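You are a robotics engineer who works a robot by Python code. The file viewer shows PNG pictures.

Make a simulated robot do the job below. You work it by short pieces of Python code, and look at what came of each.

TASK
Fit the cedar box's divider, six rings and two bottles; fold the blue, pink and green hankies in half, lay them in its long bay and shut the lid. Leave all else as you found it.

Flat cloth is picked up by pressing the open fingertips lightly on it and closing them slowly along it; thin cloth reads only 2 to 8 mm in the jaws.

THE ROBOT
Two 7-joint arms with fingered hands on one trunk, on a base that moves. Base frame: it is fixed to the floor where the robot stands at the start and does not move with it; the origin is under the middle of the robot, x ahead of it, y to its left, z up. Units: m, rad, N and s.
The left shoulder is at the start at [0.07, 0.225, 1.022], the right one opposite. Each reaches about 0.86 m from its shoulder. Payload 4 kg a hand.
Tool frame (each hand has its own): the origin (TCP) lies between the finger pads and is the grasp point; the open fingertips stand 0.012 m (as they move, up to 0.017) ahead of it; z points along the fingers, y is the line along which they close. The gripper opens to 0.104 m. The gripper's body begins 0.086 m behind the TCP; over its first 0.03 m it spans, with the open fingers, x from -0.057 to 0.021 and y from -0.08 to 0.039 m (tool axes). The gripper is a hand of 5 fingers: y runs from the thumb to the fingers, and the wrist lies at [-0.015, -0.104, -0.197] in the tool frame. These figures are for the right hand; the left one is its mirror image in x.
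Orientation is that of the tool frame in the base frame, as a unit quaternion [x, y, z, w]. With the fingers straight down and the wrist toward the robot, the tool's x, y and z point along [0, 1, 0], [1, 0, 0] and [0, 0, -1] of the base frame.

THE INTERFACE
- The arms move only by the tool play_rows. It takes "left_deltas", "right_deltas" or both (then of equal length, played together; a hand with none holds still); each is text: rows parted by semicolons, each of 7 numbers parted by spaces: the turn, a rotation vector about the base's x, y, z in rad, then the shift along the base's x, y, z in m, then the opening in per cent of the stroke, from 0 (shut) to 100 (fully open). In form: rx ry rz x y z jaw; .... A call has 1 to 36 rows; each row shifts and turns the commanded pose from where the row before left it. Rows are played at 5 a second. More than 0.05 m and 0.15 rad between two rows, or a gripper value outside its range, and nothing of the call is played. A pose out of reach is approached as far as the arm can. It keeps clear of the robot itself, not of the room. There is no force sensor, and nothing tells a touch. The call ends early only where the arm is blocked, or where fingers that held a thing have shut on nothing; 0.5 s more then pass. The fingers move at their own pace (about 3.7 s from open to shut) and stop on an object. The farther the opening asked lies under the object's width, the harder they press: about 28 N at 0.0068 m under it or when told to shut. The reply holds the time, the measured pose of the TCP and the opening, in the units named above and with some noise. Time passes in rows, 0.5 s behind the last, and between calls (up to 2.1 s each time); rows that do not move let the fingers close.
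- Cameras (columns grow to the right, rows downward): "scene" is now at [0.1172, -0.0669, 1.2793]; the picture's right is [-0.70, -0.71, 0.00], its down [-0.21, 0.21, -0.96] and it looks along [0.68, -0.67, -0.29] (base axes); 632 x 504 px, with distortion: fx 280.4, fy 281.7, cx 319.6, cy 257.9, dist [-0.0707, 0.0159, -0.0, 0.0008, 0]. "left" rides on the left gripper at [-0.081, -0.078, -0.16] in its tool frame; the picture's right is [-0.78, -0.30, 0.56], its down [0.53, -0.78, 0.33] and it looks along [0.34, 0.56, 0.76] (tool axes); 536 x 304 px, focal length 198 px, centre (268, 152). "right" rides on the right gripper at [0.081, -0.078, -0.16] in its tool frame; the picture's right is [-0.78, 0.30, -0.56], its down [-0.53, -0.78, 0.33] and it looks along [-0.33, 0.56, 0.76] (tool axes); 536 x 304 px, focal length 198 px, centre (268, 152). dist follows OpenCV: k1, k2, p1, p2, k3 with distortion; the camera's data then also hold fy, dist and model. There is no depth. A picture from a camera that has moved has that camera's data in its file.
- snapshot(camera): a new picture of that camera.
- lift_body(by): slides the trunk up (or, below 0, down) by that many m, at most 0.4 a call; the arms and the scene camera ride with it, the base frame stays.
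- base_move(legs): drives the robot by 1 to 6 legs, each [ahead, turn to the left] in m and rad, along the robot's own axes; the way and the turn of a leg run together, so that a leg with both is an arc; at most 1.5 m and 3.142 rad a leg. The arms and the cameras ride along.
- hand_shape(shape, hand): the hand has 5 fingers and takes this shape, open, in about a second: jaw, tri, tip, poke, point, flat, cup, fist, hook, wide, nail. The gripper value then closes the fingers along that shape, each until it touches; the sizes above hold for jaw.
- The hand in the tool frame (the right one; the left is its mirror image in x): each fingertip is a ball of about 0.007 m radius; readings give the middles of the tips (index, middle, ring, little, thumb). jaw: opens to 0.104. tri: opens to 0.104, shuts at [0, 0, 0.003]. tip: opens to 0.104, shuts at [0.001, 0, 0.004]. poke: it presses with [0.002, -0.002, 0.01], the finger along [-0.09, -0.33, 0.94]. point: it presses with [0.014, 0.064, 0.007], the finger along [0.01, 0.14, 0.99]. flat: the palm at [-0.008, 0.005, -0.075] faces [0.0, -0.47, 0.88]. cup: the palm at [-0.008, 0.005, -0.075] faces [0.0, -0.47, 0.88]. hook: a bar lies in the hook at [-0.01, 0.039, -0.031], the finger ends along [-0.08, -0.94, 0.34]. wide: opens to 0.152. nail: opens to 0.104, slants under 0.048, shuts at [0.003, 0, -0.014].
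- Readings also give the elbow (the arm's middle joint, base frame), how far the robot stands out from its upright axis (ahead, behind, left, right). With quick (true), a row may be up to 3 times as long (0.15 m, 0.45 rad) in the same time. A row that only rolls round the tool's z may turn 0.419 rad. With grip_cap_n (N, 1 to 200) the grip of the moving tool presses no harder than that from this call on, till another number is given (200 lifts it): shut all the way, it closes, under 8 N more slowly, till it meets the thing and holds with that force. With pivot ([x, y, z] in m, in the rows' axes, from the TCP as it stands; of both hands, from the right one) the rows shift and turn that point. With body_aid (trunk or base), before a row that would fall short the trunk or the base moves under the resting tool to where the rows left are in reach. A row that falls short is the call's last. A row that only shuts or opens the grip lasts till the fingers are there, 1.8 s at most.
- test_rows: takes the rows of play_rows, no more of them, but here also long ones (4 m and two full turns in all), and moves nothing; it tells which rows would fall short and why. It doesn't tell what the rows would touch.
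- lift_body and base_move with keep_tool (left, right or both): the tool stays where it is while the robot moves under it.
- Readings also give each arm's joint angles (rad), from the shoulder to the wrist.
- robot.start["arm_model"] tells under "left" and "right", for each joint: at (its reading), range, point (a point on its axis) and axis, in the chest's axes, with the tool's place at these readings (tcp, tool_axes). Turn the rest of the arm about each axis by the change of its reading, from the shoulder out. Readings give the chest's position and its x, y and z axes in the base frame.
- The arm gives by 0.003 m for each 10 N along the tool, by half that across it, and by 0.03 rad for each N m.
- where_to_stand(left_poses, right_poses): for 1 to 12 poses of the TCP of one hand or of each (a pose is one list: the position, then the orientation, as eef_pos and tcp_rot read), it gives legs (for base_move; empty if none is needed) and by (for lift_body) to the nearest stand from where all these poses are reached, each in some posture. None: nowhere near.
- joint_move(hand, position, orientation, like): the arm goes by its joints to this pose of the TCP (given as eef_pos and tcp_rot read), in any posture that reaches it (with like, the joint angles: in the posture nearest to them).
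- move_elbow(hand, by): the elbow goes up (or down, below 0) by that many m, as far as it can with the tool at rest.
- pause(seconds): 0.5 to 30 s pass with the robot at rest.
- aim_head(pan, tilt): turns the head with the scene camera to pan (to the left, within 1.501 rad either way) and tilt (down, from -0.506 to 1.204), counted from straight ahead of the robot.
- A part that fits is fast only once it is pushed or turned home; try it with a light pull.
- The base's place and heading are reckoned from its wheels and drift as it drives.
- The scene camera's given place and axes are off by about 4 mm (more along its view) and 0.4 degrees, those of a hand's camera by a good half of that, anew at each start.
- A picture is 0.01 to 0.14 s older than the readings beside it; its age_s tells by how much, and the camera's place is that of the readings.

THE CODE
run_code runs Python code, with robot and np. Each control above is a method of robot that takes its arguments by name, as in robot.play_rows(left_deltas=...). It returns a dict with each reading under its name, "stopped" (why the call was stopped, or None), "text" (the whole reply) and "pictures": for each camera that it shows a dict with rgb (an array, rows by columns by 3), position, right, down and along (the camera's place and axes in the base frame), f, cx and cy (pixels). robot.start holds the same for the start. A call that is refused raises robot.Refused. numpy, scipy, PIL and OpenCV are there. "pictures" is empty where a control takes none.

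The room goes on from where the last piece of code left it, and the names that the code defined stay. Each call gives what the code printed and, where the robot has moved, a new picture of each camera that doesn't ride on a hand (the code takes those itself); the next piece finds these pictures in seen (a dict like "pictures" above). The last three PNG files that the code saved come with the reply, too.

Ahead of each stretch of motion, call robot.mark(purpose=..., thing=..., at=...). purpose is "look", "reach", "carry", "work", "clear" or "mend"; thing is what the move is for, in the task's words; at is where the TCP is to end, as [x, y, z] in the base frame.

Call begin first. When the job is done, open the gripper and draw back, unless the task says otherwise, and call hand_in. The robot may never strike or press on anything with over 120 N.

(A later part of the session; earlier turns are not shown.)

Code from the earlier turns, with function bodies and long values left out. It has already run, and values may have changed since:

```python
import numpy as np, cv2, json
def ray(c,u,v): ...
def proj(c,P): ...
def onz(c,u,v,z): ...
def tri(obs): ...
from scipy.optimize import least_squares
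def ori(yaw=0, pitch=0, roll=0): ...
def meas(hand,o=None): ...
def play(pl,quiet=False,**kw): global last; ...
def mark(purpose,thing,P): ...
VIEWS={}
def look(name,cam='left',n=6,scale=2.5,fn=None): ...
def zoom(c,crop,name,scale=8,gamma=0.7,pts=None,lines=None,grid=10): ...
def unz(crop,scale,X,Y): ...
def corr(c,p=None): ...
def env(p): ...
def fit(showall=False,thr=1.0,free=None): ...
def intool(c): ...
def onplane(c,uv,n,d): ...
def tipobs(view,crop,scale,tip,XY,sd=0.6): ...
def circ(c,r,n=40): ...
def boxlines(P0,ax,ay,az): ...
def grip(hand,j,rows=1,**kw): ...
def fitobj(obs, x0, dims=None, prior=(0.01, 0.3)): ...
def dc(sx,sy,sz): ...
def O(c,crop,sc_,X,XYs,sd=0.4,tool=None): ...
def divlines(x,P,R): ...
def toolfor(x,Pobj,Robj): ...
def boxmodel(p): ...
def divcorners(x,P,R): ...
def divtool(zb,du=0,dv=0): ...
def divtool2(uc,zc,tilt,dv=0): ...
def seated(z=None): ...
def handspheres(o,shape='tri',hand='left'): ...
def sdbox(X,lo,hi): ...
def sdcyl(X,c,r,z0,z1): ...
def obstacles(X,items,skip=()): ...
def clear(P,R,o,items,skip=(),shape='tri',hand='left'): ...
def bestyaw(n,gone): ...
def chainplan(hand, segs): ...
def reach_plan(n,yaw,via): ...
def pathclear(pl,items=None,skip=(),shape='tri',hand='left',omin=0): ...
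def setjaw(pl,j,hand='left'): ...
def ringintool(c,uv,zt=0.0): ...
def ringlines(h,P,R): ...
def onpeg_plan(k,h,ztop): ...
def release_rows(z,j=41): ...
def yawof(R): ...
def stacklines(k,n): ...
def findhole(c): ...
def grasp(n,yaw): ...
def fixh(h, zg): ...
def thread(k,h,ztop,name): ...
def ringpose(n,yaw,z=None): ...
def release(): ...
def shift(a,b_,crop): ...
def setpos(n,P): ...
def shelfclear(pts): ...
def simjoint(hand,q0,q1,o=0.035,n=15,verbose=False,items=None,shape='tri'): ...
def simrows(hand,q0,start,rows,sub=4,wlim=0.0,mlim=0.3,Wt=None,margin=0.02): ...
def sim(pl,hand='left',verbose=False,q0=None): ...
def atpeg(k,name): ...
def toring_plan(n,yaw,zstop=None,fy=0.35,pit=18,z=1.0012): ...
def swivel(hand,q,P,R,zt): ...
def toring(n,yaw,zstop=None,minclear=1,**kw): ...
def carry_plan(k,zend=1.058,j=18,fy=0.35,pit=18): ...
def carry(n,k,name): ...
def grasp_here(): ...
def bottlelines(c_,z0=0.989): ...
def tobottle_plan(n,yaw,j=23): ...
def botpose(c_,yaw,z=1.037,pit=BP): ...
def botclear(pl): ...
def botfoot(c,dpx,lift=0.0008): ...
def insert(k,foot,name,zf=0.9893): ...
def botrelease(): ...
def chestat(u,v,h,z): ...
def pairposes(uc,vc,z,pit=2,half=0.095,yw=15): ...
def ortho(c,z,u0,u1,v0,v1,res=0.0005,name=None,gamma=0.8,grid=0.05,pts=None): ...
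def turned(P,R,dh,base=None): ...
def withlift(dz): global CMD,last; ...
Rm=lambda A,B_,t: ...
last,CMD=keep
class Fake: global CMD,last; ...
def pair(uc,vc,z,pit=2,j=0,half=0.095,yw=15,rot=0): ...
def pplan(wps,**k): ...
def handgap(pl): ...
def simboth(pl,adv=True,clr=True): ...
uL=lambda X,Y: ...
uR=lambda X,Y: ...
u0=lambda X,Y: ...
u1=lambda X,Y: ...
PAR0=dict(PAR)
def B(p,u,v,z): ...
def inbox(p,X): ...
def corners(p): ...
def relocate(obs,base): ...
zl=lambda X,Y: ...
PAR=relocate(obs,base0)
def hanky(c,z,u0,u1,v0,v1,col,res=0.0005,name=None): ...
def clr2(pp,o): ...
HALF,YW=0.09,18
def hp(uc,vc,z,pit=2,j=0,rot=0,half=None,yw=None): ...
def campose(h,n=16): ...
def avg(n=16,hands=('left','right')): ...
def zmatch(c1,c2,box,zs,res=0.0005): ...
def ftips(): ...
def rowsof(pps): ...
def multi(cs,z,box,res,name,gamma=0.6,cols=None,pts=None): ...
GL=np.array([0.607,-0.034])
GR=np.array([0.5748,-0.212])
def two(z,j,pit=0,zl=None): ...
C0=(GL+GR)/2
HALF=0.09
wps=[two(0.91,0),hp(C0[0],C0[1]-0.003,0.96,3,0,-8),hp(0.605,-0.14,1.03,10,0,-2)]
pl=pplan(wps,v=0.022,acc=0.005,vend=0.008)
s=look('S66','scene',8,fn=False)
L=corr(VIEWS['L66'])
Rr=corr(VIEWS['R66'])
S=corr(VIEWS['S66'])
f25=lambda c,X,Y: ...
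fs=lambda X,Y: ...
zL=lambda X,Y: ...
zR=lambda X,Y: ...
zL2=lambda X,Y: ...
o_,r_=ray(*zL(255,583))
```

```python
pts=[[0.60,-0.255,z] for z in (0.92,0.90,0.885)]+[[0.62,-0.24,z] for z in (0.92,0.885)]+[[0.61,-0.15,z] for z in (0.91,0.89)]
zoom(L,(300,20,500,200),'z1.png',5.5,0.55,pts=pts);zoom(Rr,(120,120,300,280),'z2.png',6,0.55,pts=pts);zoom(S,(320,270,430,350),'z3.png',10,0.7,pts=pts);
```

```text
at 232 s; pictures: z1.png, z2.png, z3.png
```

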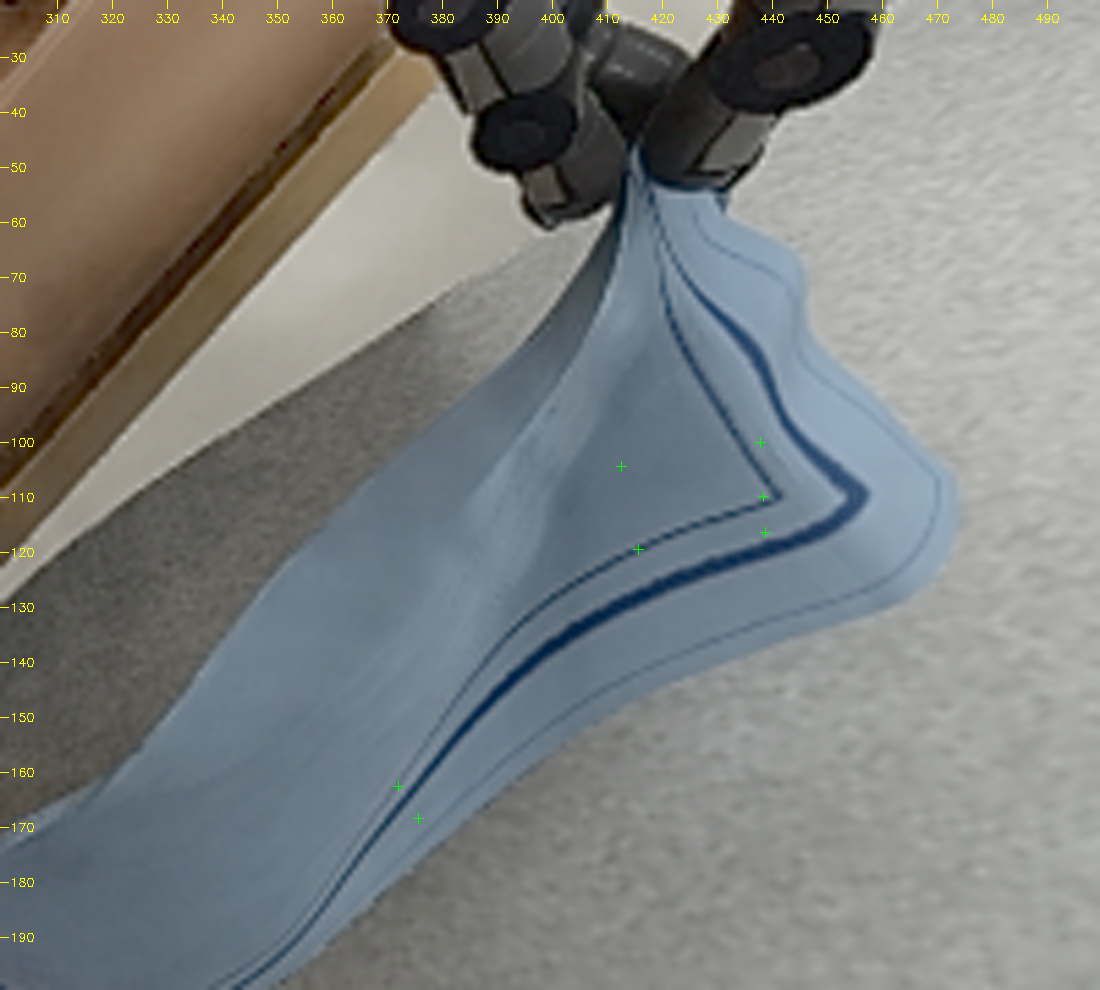

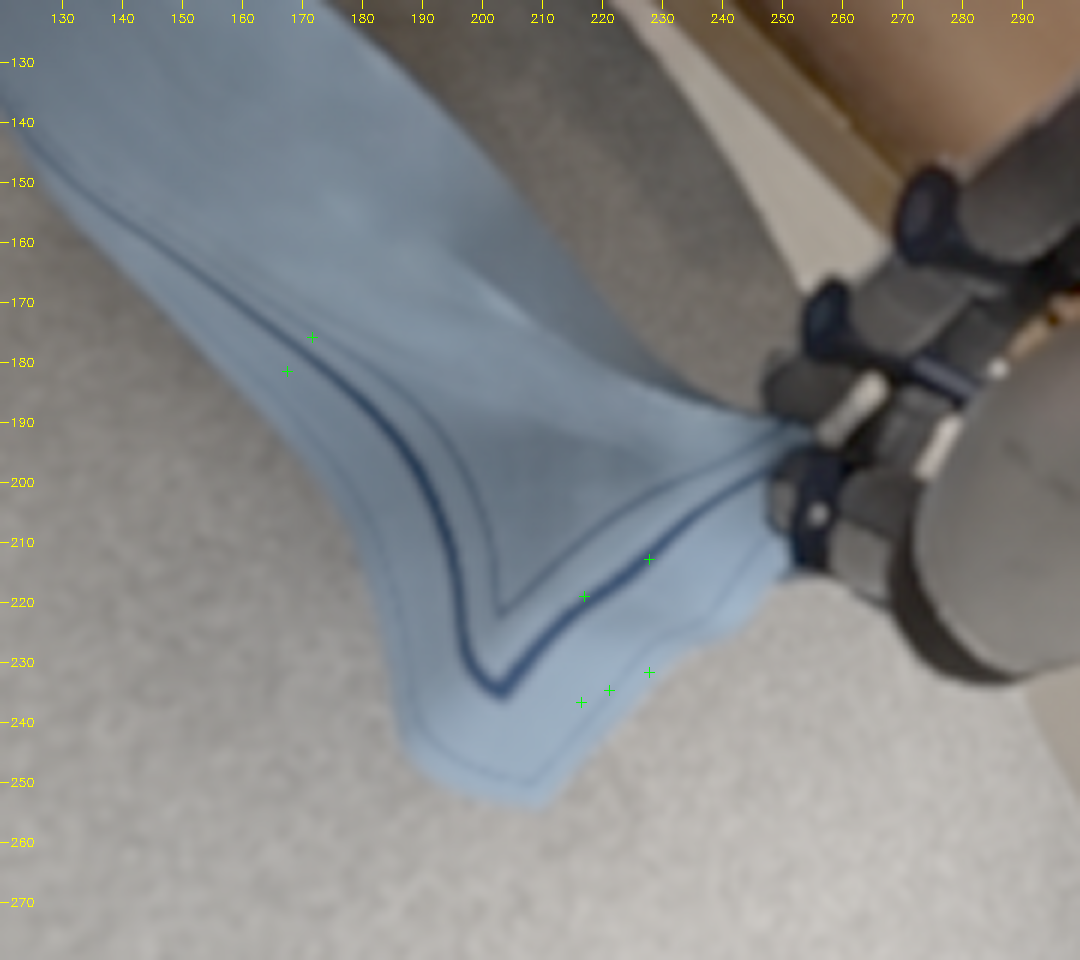

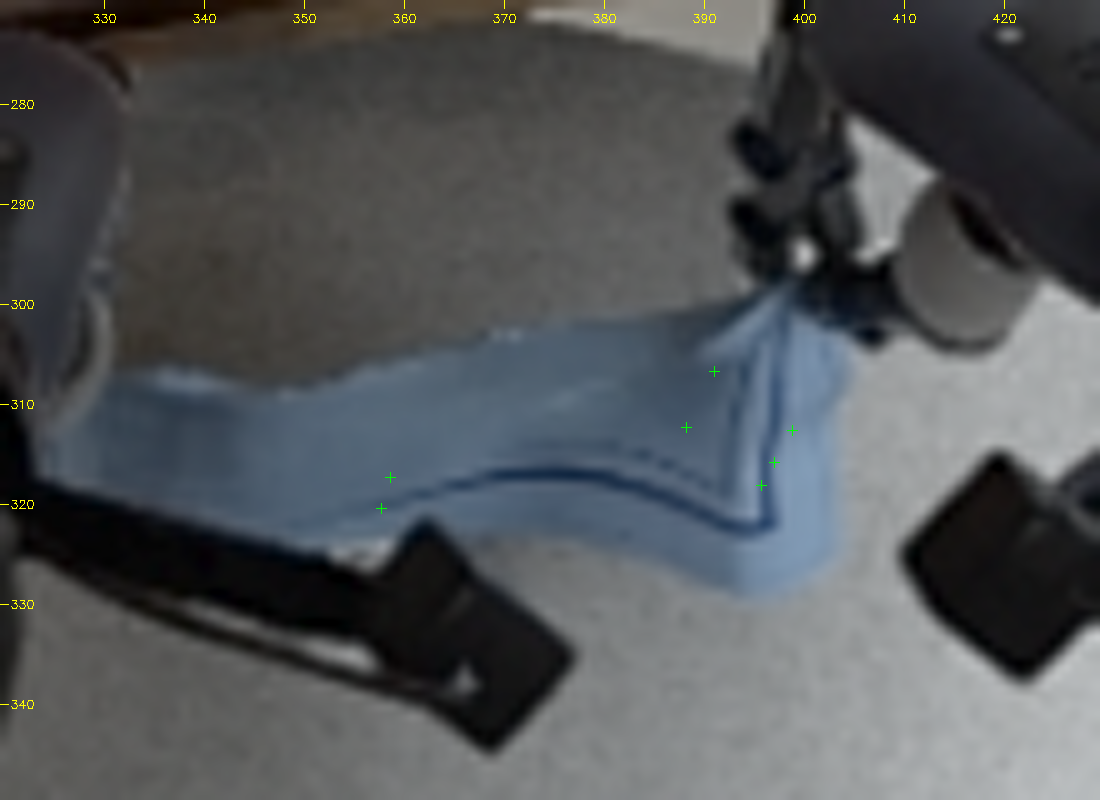

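```python
def bp(im):
    x=np.log(im.astype(np.float32).mean(2)+5);return cv2.GaussianBlur(x,(0,0),1.5)-cv2.GaussianBlur(x,(0,0),6)
def fitcorner(c,P0,z,win=0.012,res=0.0003):
    # thick-line corner in an ortho patch: intersect the two darkest ridge lines
    im=ortho(c,z,P0[0]-0.03,P0[0]+0.03,P0[1]-0.03,P0[1]+0.03,res,None,1.).astype(np.float32)
    return im
# hand-picked thick-line corners (pixels in the 2.5x pictures)
pk={'L55':{'FR':(890,206),'NR':(1281,385),'NL':(893,697),'FL':(688,416)},
    'R55':{'FL':(431,183),'FR':(628,405),'NR':(378,674),'NL':(3,325)},
    'L56':{'NL':(860,735)},'R56':{'NR':(471,752),'FL':(501,63)},
    'R54':{},'L54':{}}
def refine(c,uv,k,z=0.881):
    P=onz(c,(uv[0]+.5)/2.5-.5,(uv[1]+.5)/2.5-.5,z);res=0.0002;h=0.024
    im=ortho(c,z,P[0]-h,P[0]+h,P[1]-h,P[1]+h,res,None,1.).astype(np.float32)[...,:2].mean(2)
    n=im.shape[0];m=n//2;su=1 if k[0]=='F' else -1;sv=1 if k[1]=='L' else -1
    def cen(pr):
        base=np.linspace(pr[:5].mean(),pr[-5:].mean(),len(pr));d=np.maximum(base-pr-0.25*(base-pr).max(),0);return (d*np.arange(len(pr))).sum()/d.sum()
    a=[(m+sv*t,m-30+cen(im[m-30:m+31,m+sv*t])) for t in range(35,100,4)]
    b_=[(m+su*t,m-30+cen(im[m+su*t,m-30:m+31])) for t in range(35,100,4)]
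    A=np.polyfit(*np.array(a).T,1);Bq=np.polyfit(*np.array(b_).T,1)
    y=(A[0]*Bq[1]+A[1])/(1-A[0]*Bq[0]);x=Bq[0]*y+Bq[1]
    Q=np.array([P[0]+h-y*res,P[1]+h-x*res,z]);return proj(c,Q)[0],Q
OB=[]
for v,d in pk.items():
    for k,uv in d.items():
        c=corr(VIEWS[v])
        try: px,Q=refine(c,uv,k)
        except Exception as e: print(v,k,e);continue
        raw=(np.array(uv)+.5)/2.5-.5
        if not np.all(np.abs(px-raw)<1.5): px=raw
        print(v,k,np.round(px-raw,2),Q);OB.append((v,k,px))
OB+=[('L54','NR',np.array(unz((170,205),8,938,330))),('R54','NR',np.array(unz((0,20),9,482,398)))]
```

```text
L55 FR [-0.29 -0.37] [ 0.6896 -0.2234  0.881 ]
L55 NR [0. 0.] [ 0.4903 -0.2155  0.881 ]
L55 NL [-0.72  0.05] [ 0.4978 -0.0178  0.881 ]
L55 FL [0. 0.] [ 0.6965 -0.0257  0.881 ]
R55 FL [-0.91 -0.62] [ 0.6946 -0.0225  0.881 ]
R55 FR [0.43 0.16] [ 0.6867 -0.2192  0.881 ]
R55 NR [-0.68 -0.82] [ 0.4891 -0.2116  0.881 ]
R55 NL [0. 0.] [ 0.4968 -0.0148  0.881 ]
L56 NL [0. 0.] [ 0.4976 -0.018   0.881 ]
R56 NR [-1.47 -0.47] [ 0.489  -0.2117  0.881 ]
R56 FL [-1.02 -1.3 ] [ 0.6939 -0.0216  0.881 ]
at 232 s; pictures: none, as the robot has not moved
```

```python
keys=['FL','FR','NL','NR']
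def f(x):
    p=dict(PAR)
    for i,k in enumerate(['tx','ty','tz','rx','ry','rz']): p['right_'+k]=x[i]
    r=[]
    for v,k,px in OB:
        c=corr(VIEWS[v],p);i=keys.index(k);P=np.array([x[6+2*i],x[7+2*i],x[14]])
        if v[1:]=='54': P=np.array([x[15],x[16],x[14]])
        r+=list((proj(c,P)[0]-px)/0.6)
    return np.r_[r,x[:3]/0.003,x[3:6]/0.005,(x[14]-0.8805)/0.001]
x0=np.r_[np.zeros(6),0.6965,-0.0257,0.6896,-0.2234,0.4978,-0.0178,0.4903,-0.2155,0.881,0.488,-0.217]
r_=least_squares(f,x0);print(np.round(r_.x,4),np.round(r_.fun,1))
for i,k in enumerate(['tx','ty','tz','rx','ry','rz']): PAR['right_'+k]=PAR0['right_'+k]=r_.x[i]
Rr=corr(VIEWS['R66'])
print('thick L corner',tri([zL(415,433),zR(171,368)]))
print('near L outer corner',tri([zL(377,537),zR(102,350)]))
print('thick R corner',tri([zL2(690,638),zR(602,970)]),tri([zL2(690,638),fs(762,553)]))
print('thin R corner',tri([zL2(574,641),zR(601,911)]))
for h in CMD:
    P,R=meas(h);print(h,np.array(last[h+'_fingertips'])[[0,1,4]]@R.T+P)
```

```text
[ 0.0044  0.001  -0.0008 -0.0045 -0.0042  0.0015  0.6947 -0.0258  0.688  -0.2229  0.4966 -0.0181  0.4889 -0.2156  0.8816  0.4891 -0.2171] [ 0.8  0.5  0.3  1.   1.4  1.5 -2.2  1.5 -0.1  0.3  0.6 -0.8  1.1 -0.1 -1.5 -0.8 -0.5 -2.5 -0.2 -0.   0.4  1.6  0.   0.9  0.5  0.   1.5  0.3 -0.3 -0.9 -0.8
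  0.3  1.1]
thick L corner (array([ 0.6062, -0.0481,  0.948 ]), [0.0, 0.0])
near L outer corner (array([ 0.6074, -0.0259,  0.929 ]), [0.0002, 0.0002])
thick R corner (array([ 0.5638, -0.2285,  0.9543]), [0.0005, 0.0005]) (array([ 0.564 , -0.2282,  0.955 ]), [0.0001, 0.0001])
thin R corner (array([ 0.5695, -0.2178,  0.9644]), [0.0003, 0.0003])
left [[ 0.6079 -0.0614  1.027 ]
 [ 0.6142 -0.0426  1.0255]
 [ 0.6002 -0.0479  1.025 ]]
right [[ 0.5995 -0.221   1.0272]
 [ 0.6024 -0.2385  1.0265]
 [ 0.5899 -0.2326  1.0258]]
at 232 s; pictures: none, as the robot has not moved
```

```python
VB=-0.163;RB=np.degrees(PAR['psi'])
with Fake():
    simboth(pplan([hp(0.66,-0.152,1.14,22,0,-1),hp(0.71,VB,1.20,30,0,RB),hp(0.77,VB,1.20,30,0,RB)],v=0.035,acc=0.008))
    simboth(pplan([hp(0.77,VB,1.14,22,0,RB),hp(0.79,VB,1.095,15,0,RB)],v=0.02,acc=0.008))
    simboth(pplan([hp(0.755,VB,1.095,15,0,RB),hp(0.85,VB,1.02,25,0,RB)],v=0.02,acc=0.008))
```

```text
sim left: end q [ 0.7   0.24 -0.9   2.   -0.13 -1.42  0.85] elbow [0.54 0.26 1.16] zmax 1.16 zmin 1.11 err 0.0001 margin 0.30 (j4 row 4) shelf 0.153 dq 0.06
clearance [('front', (73, 2)), ('left', (81, 2)), ('lid', (122, 10)), ('wall', (139, 10))] of 11
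sim right: end q [ 0.44  0.56 -0.25  1.97  0.73 -1.01  0.03] elbow [ 0.34 -0.4   1.15] zmax 1.15 zmin 1.13 err 0.0002 margin 0.24 (j4 row 3) shelf 0.155 dq 0.08
clearance [('front', (76, 2)), ('divider', (107, 1)), ('lid', (122, 10)), ('wall', (139, 10))] of 11
handgap 0.042 rows 11
sim left: end q [ 0.68  0.22 -0.9   1.74  0.03 -1.33  0.82] elbow [0.53 0.26 1.16] zmax 1.16 zmin 1.15 err 0.0001 margin 0.52 (j4 row 0) shelf 0.154 dq 0.06
clearance [('front', (53, 6)), ('left', (59, 6)), ('lid', (82, 6)), ('back', (92, 6))] of 7
sim right: end q [ 0.51  0.49 -0.4   1.7   0.69 -1.06 -0.03] elbow [ 0.37 -0.38  1.15] zmax 1.15 zmin 1.15 err 0.0001 margin 0.56 (j4 row 0) shelf 0.155 dq 0.06
clearance [('front', (53, 6)), ('divider', (60, 6)), ('lid', (82, 6)), ('back', (92, 6))] of 7
handgap 0.048 rows 7
sim left: end q [ 0.62  0.21 -0.93  1.43 -0.21 -0.89  0.97] elbow [0.51 0.26 1.14] zmax 1.15 zmin 1.14 err 0.0002 margin 0.62 (j2 row 9) shelf 0.158 dq 0.08
clearance [('left', (6, 9)), ('back', (15, 9)), ('lid', (22, 9)), ('front', (30, 4))] of 10
sim right: end q [ 0.5   0.39 -0.44  1.34  0.81 -0.62 -0.3 ] elbow [ 0.38 -0.35  1.14] zmax 1.15 zmin 1.14 err 0.0002 margin 0.73 (j4 row 2) shelf 0.159 dq 0.08
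clearance [('divider', (7, 9)), ('back', (15, 9)), ('lid', (22, 9)), ('front', (30, 4))] of 10
handgap 0.048 rows 10
at 232 s; pictures: none, as the robot has not moved
```

```python
pl=pplan([hp(0.66,-0.152,1.14,22,0,-1),hp(0.71,VB,1.20,30,0,RB),hp(0.772,VB,1.20,30,0,RB)],v=0.028,acc=0.006,vend=0.005,rnd=0.035)
mark('carry','blue hanky',hp(0.85,VB,1.02)['left'][0])
o=play(pl);ftips()
c=look('L67','left',8);r=look('R67','right',8);s=look('S67','scene',8,fn=False);zoom(s,(270,130,450,300),'z1.png',6,0.7);
```

```text
t=235.0 left: P [ 0.7726 -0.0732  1.2   ] err mm [ 0.2 -0.2  0. ] rot err deg [-0.1 -0.1 -0. ] w 0.0 elbow [0.537 0.263 1.163] q [0.709, 0.246, -0.902, 1.997, -0.129, -1.415, 0.852] chest z 1.4003
t=235.0 right: P [ 0.772  -0.2526  1.2001] err mm [0.5 0.4 0.1] rot err deg [ 0.1 -0.4  0.1] w 0.0002 elbow [ 0.342 -0.401  1.155] q [0.449, 0.562, -0.264, 1.962, 0.733, -0.993, 0.033] chest z 1.4003
left tips z [1.1981 1.1965 1.1921] tool mm [[-10.8, 3.0, 3.9], [9.0, 2.3, 5.4], [-0.7, -9.0, 3.9]]
right tips z [1.197  1.1956 1.1914] tool mm [[8.7, -1.1, 2.9], [-8.9, -3.2, 3.3], [0.2, -13.6, 2.1]]
at 235 s; pictures: scene, L67.png, R67.png, z1.png
```

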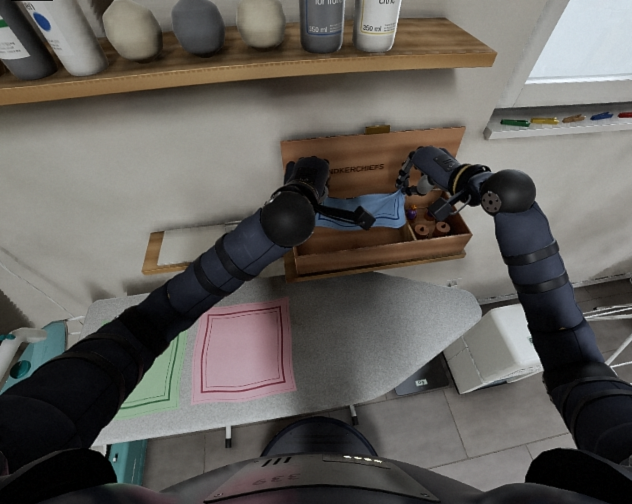

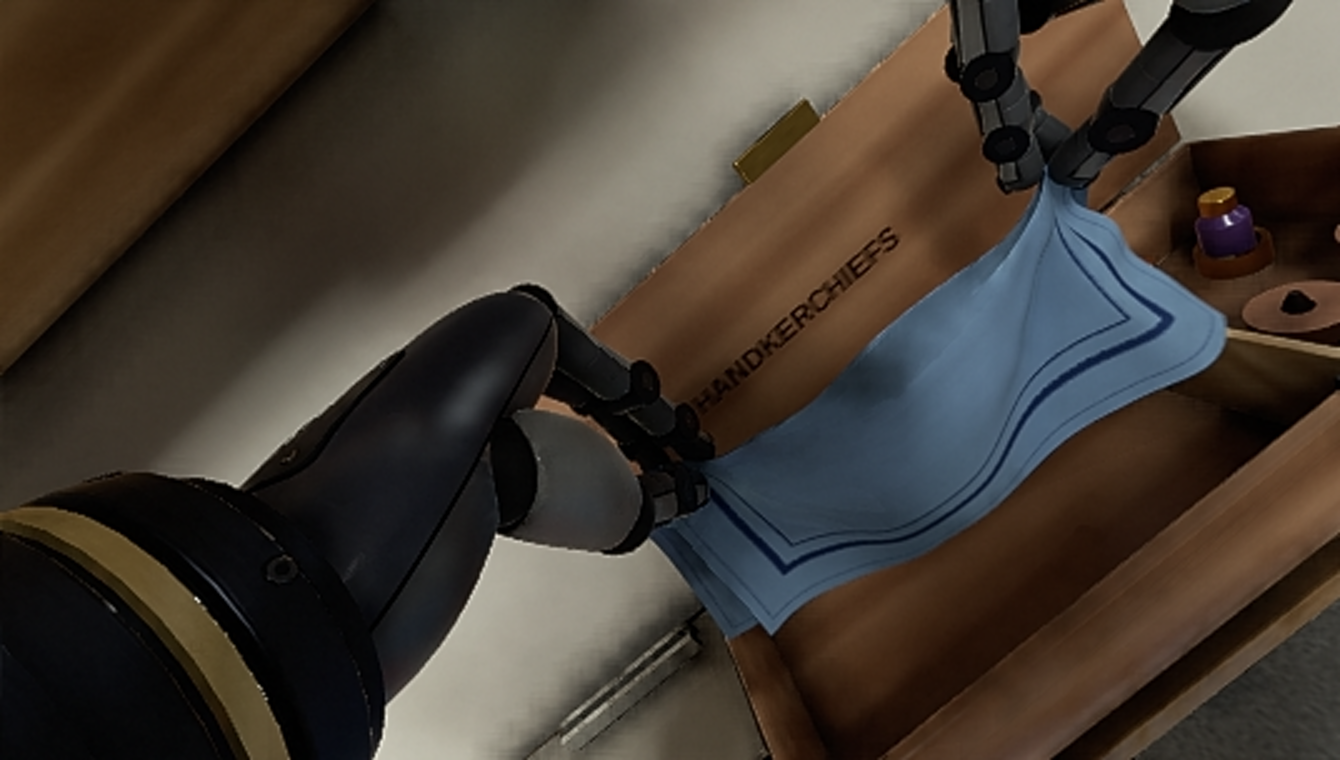

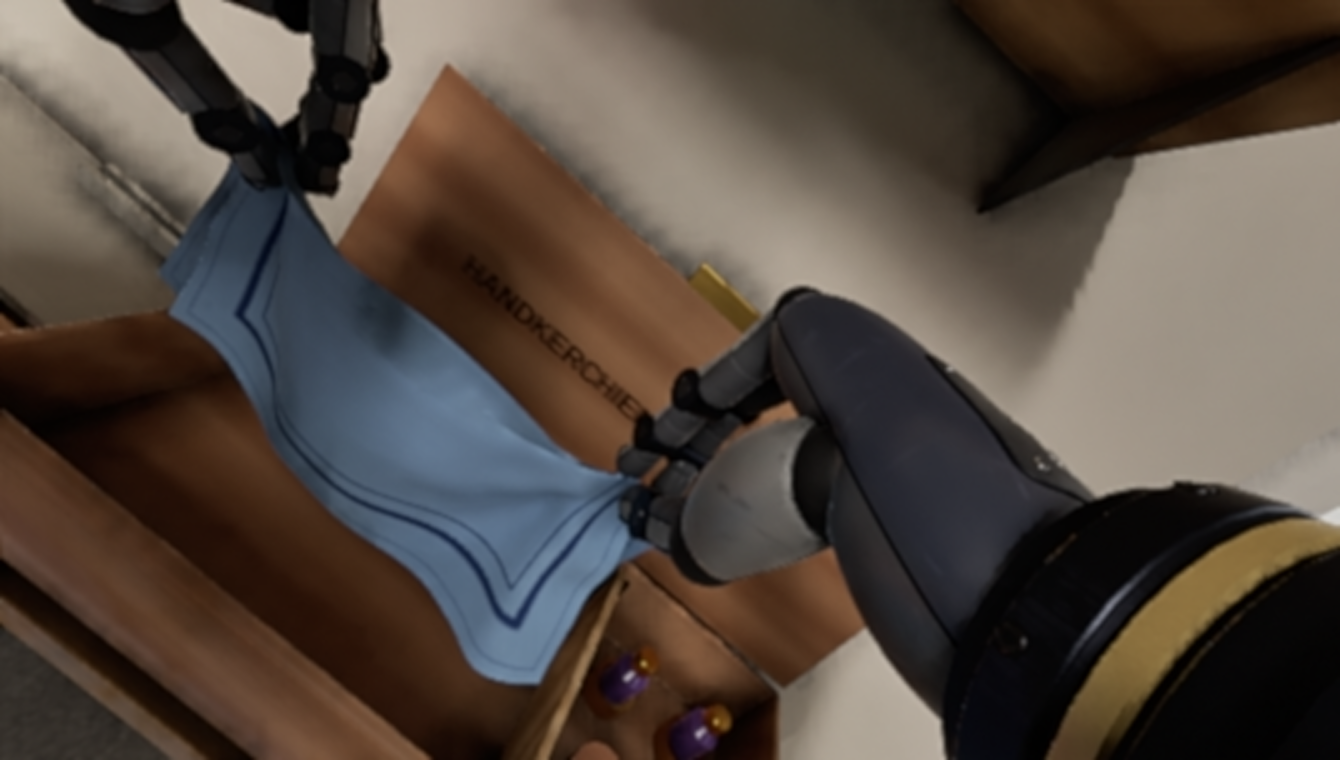

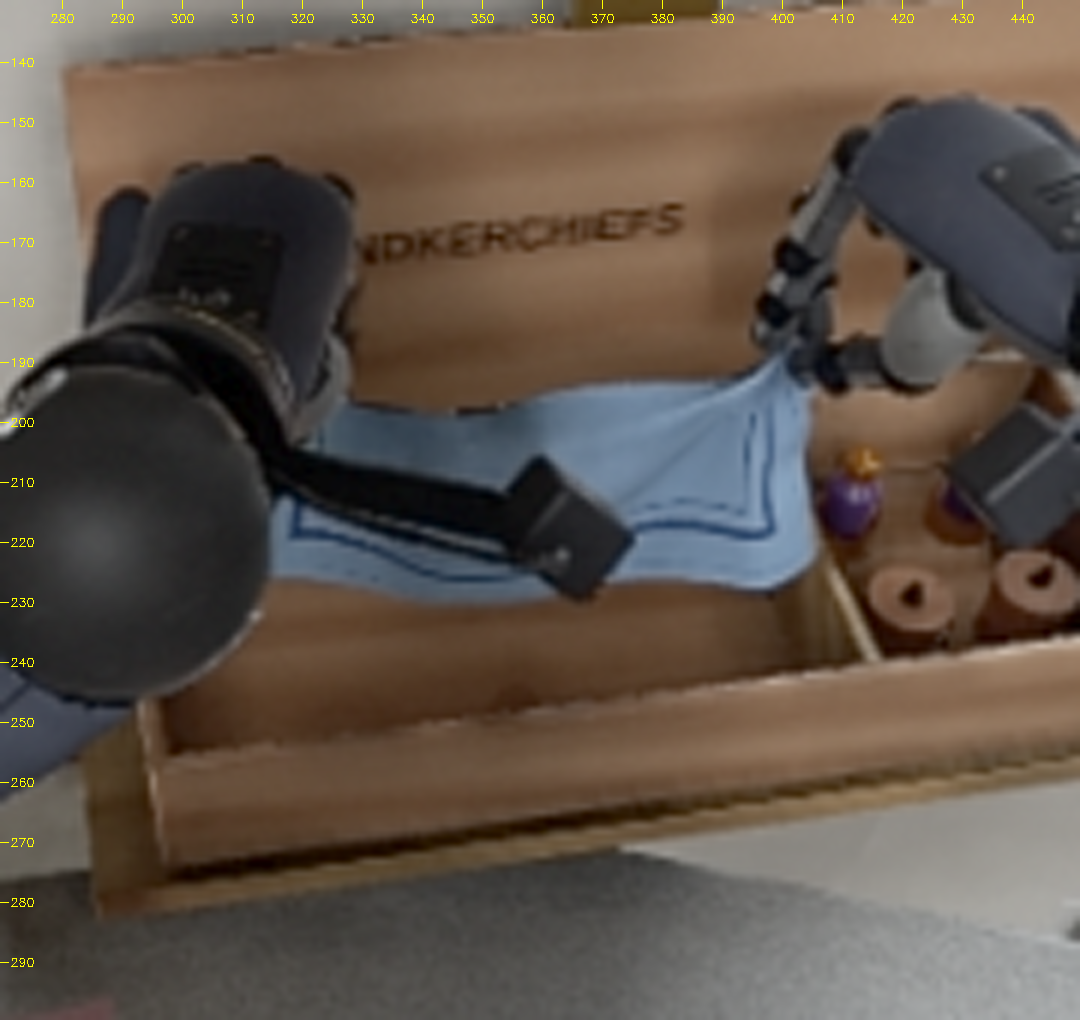

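```python
L=corr(VIEWS['L67']);Rr=corr(VIEWS['R67']);S=corr(VIEWS['S67'])
fs=lambda X,Y:(S,*unz((270,130),6,X,Y))
for n,o_ in {'far L corner':[f25(L,728,638),f25(Rr,162,275)],'near L corner':[f25(L,773,635),f25(Rr,169,312)],'thick L':[f25(L,786,569),f25(Rr,239,315)],'thick R':[f25(L,1171,321),f25(Rr,515,626),fs(772,530)],'near R corner':[f25(L,1222,355),f25(Rr,540,683)],'near R corner b':[f25(L,1200,372),f25(Rr,478,675)]}.items(): print(n,tri(o_))
pts=[[0.772+du,v,z] for du in (0,0.02) for v,z in ((-0.28,1.05),(-0.28,1.09),(-0.22,1.05),(-0.16,1.065))]
zoom(L,(240,40,510,280),'z1.png',4.2,0.6,pts=pts);zoom(Rr,(50,50,290,290),'z2.png',4.2,0.6,pts=pts);
```

```text
far L corner (array([ 0.786 , -0.0272,  1.0974]), [0.0004, 0.0004])
near L corner (array([ 0.7739, -0.0479,  1.0948]), [0.0007, 0.0007])
thick L (array([ 0.7782, -0.0744,  1.1164]), [0.0003, 0.0003])
thick R (array([ 0.7454, -0.2545,  1.1204]), [0.001, 0.0005, 0.0015])
near R corner (array([ 0.7645, -0.2883,  1.0657]), [0.0057, 0.0057])
near R corner b (array([ 0.7432, -0.2582,  1.0869]), [0.0008, 0.0008])
at 235 s; pictures: z1.png, z2.png
```

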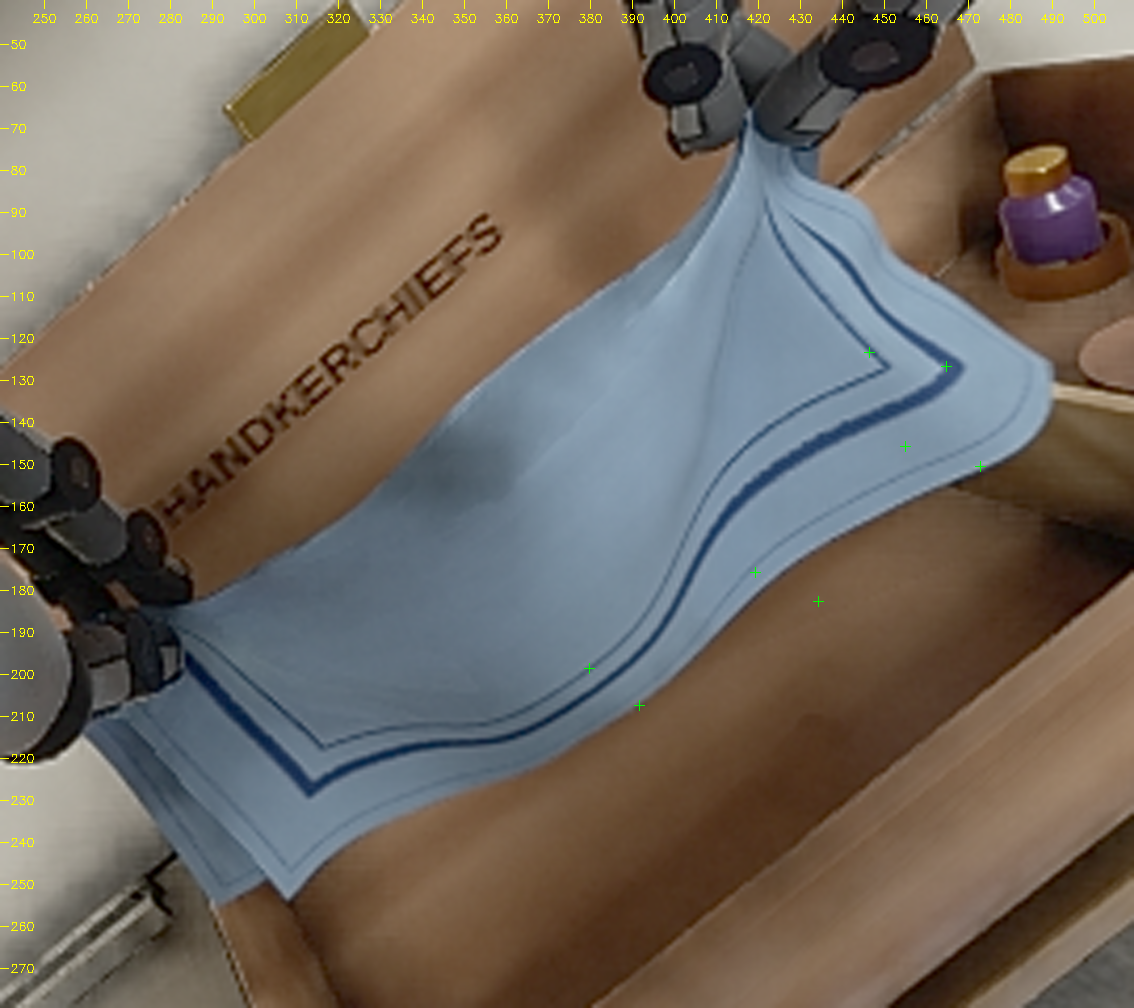

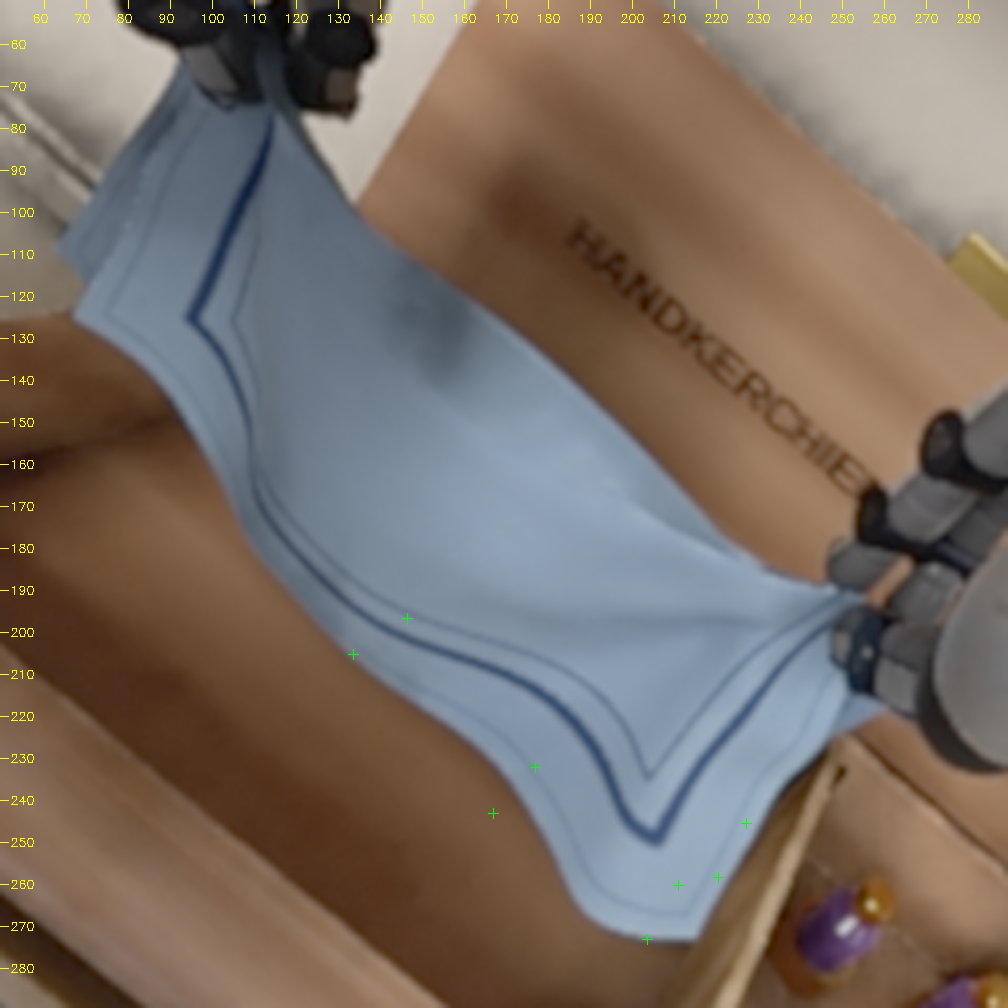

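```python
VB=-0.166
def lr(uL,zL,uR,zR,pit,j=0,vb=None):
    vb=VB if vb is None else vb
    dv=np.sqrt((2*HALF)**2-(uL-uR)**2-(zL-zR)**2)/2
    return {'left':(np.array([uL,vb+dv,zL]),ori(-YW,pit),j),'right':(np.array([uR,vb-dv,zR]),ori(YW,pit),j)}
wps=[lr(0.768,1.152,0.77,1.155,24),lr(0.745,1.13,0.738,1.14,20),lr(0.742,1.099,0.772,1.103,18),lr(0.778,1.076,0.80,1.076,18)]
pl=pplan(wps,v=0.014,acc=0.006,vend=0.006,rnd=0.008)
with Fake(): simboth(pl)
mark('carry','blue hanky',hp(0.846,VB,1.02)['left'][0])
o=play(pl);ftips()
c=look('L68','left',8);r=look('R68','right',8);s=look('S68','scene',8,fn=False);zoom(s,(270,150,450,300),'z1.png',6,0.7);
```

```text
sim left: end q [ 0.62  0.23 -0.94  1.76 -0.07 -1.28  0.88] elbow [0.52 0.26 1.14] zmax 1.16 zmin 1.14 err 0.0001 margin 0.53 (j4 row 0) shelf 0.153 dq 0.05
clearance [('front', (29, 13)), ('left', (52, 13)), ('back', (95, 13)), ('lid', (95, 13))] of 14
sim right: end q [ 0.48  0.49 -0.4   1.64  0.71 -0.94 -0.09] elbow [ 0.36 -0.38  1.15] zmax 1.16 zmin 1.15 err 0.0001 margin 0.56 (j4 row 6) shelf 0.153 dq 0.05
clearance [('front', (44, 12)), ('divider', (48, 13)), ('lid', (72, 13)), ('back', (74, 13))] of 14
handgap 0.054 rows 14
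t=238.4 left: P [ 0.7783 -0.0771  1.0759] err mm [ 0.3 -0.4 -0.1] rot err deg [-0.1 -0.   0.1] w 0.0 elbow [0.514 0.26  1.142] q [0.613, 0.229, -0.935, 1.756, -0.079, -1.276, 0.878] chest z 1.4012
t=238.4 right: P [ 0.8008 -0.2552  1.0763] err mm [0.8 0.1 0.3] rot err deg [ 0.  -0.5  0.1] w 0.0 elbow [ 0.358 -0.378  1.147] q [0.476, 0.482, -0.394, 1.644, 0.709, -0.934, -0.096] chest z 1.4012
left tips z [1.0731 1.0715 1.0694] tool mm [[-10.8, 3.0, 3.9], [9.0, 2.3, 5.4], [-0.7, -9.0, 3.9]]
right tips z [1.0732 1.0734 1.0698] tool mm [[8.7, -1.1, 2.9], [-9.0, -4.7, 1.5], [-0.3, -13.2, 2.4]]
at 239 s; pictures: scene, L68.png, R68.png, z1.png
```

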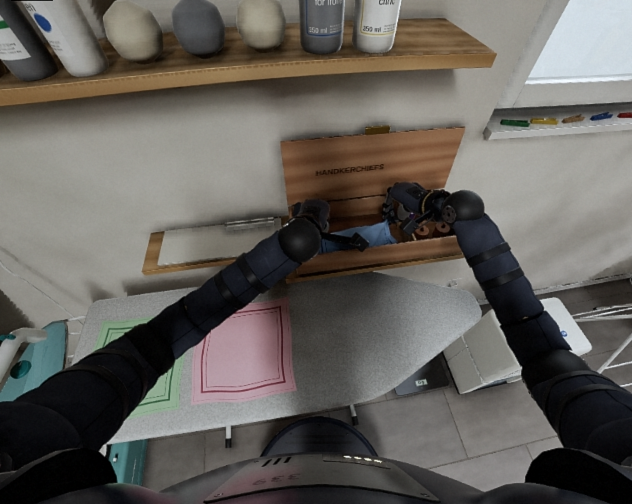

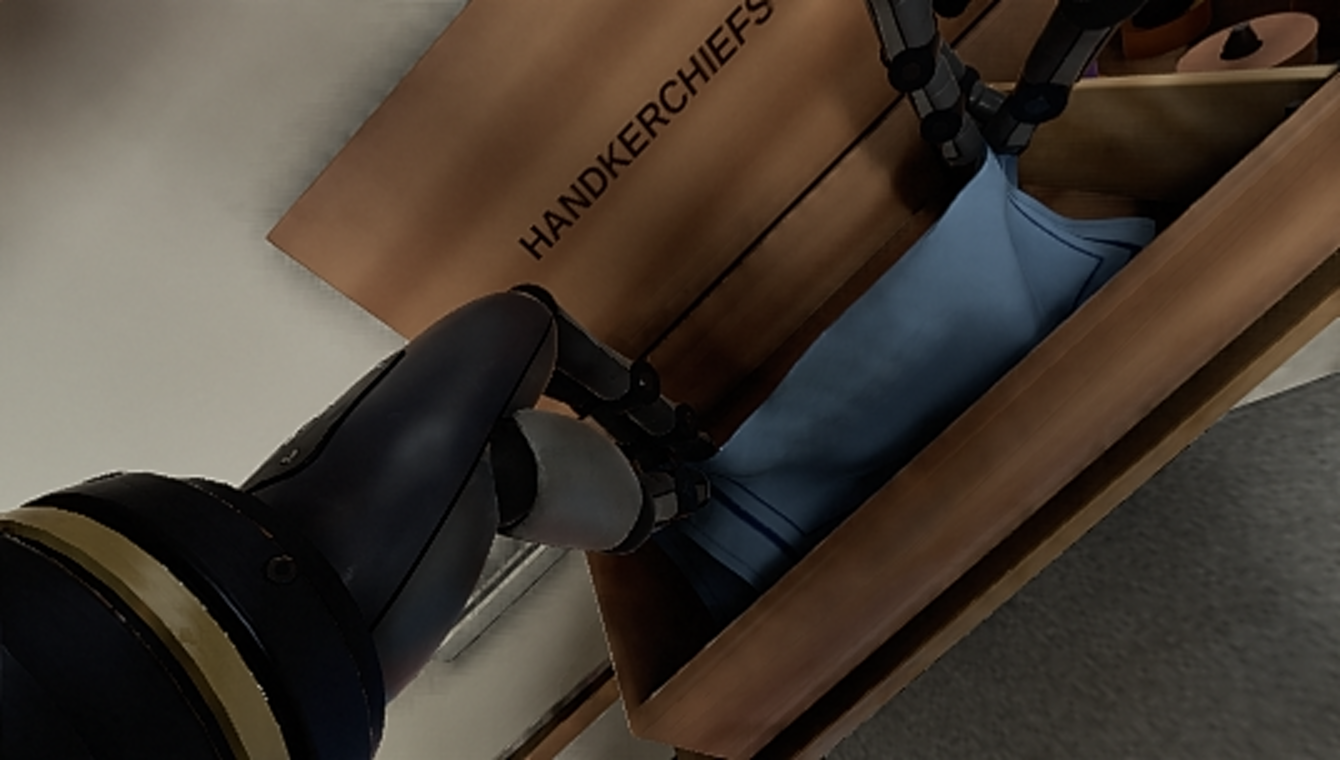

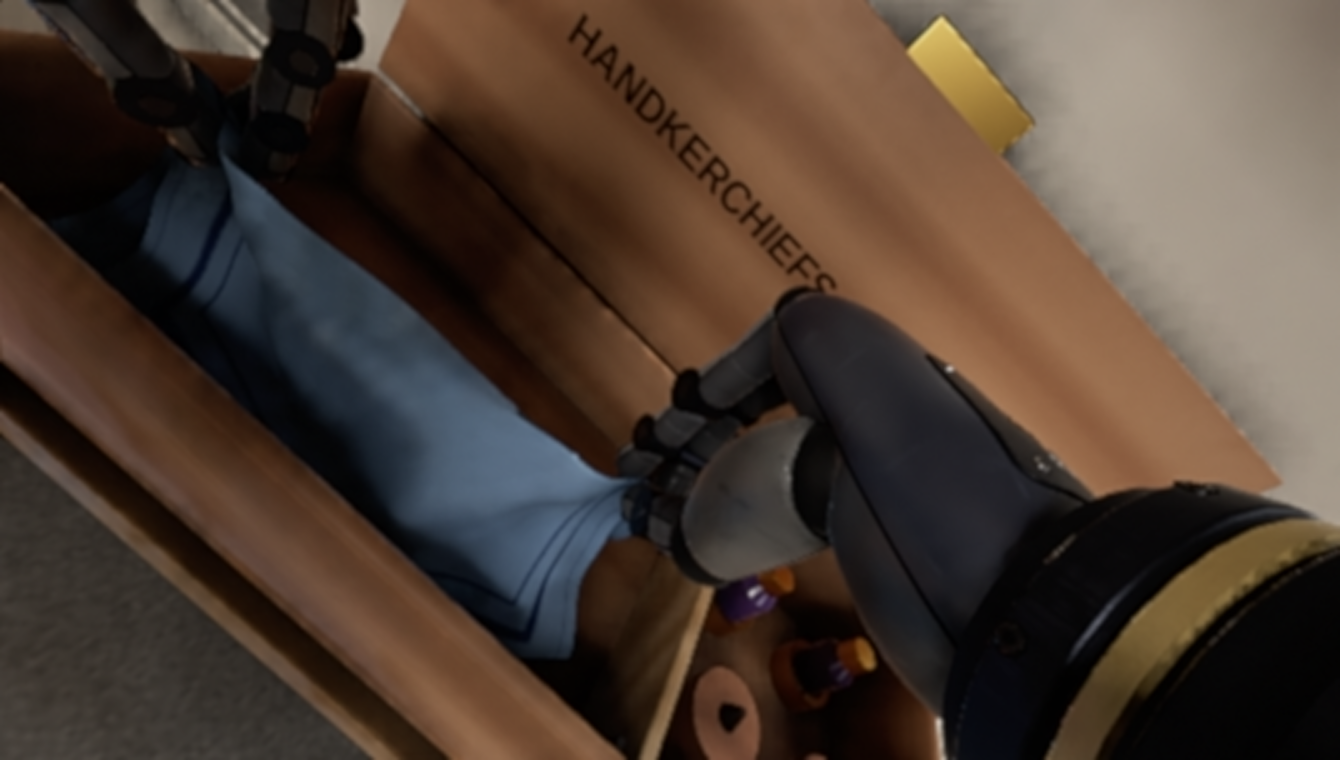

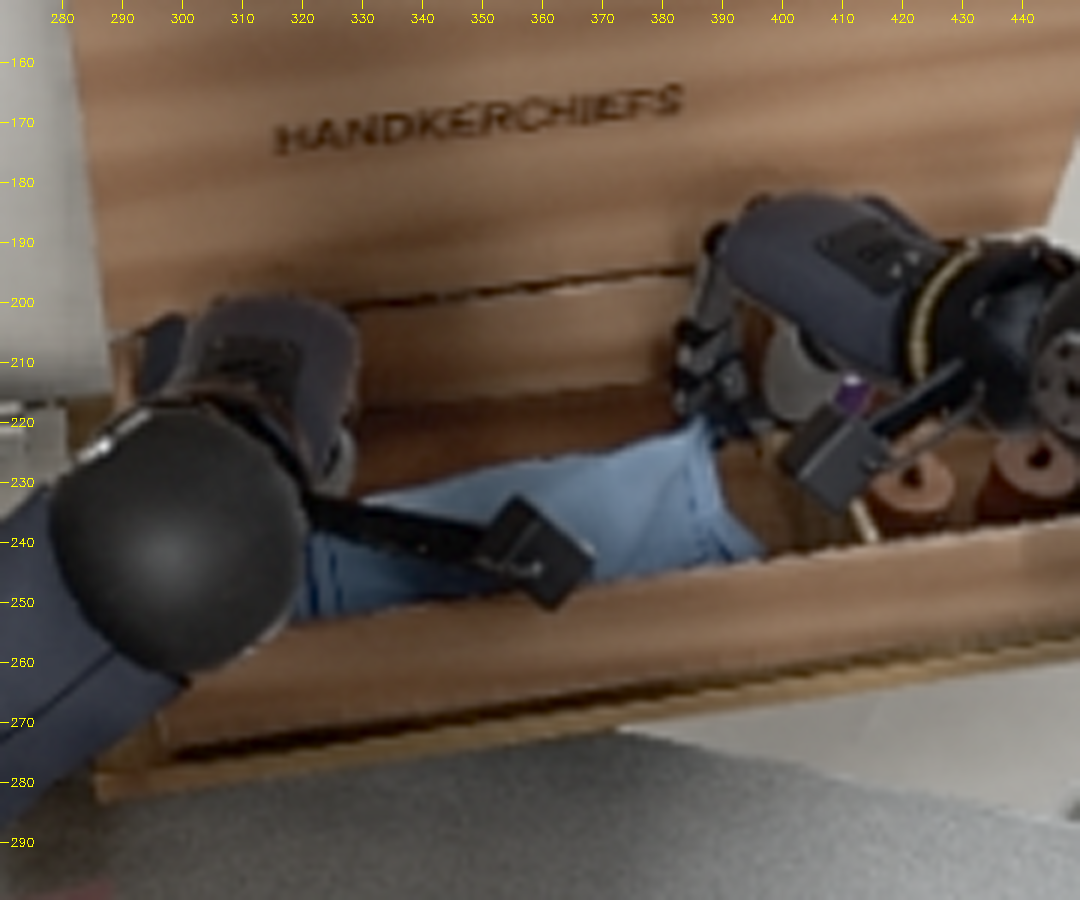

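```python
L=corr(look('L68','left',20,fn=False));Rr=corr(look('R68','right',20,fn=False))
print('thick R',tri([f25(L,1137,250),f25(Rr,527,641)]),'thin R',tri([f25(L,1104,260),f25(Rr,517,603)]),'corner',tri([f25(L,1153,222),f25(Rr,572,657)]))
zoom(L,(240,40,490,270),'z1.png',4.6,0.45);zoom(Rr,(10,40,270,290),'z2.png',4.4,0.45);
```

```text
thick R (array([ 0.7555, -0.2686,  1.0081]), [0.0009, 0.0009]) thin R (array([ 0.7584, -0.2552,  1.0159]), [0.0003, 0.0003]) corner (array([ 0.7673, -0.2916,  0.9979]), [0.0002, 0.0002])
at 239 s; pictures: z1.png, z2.png
```

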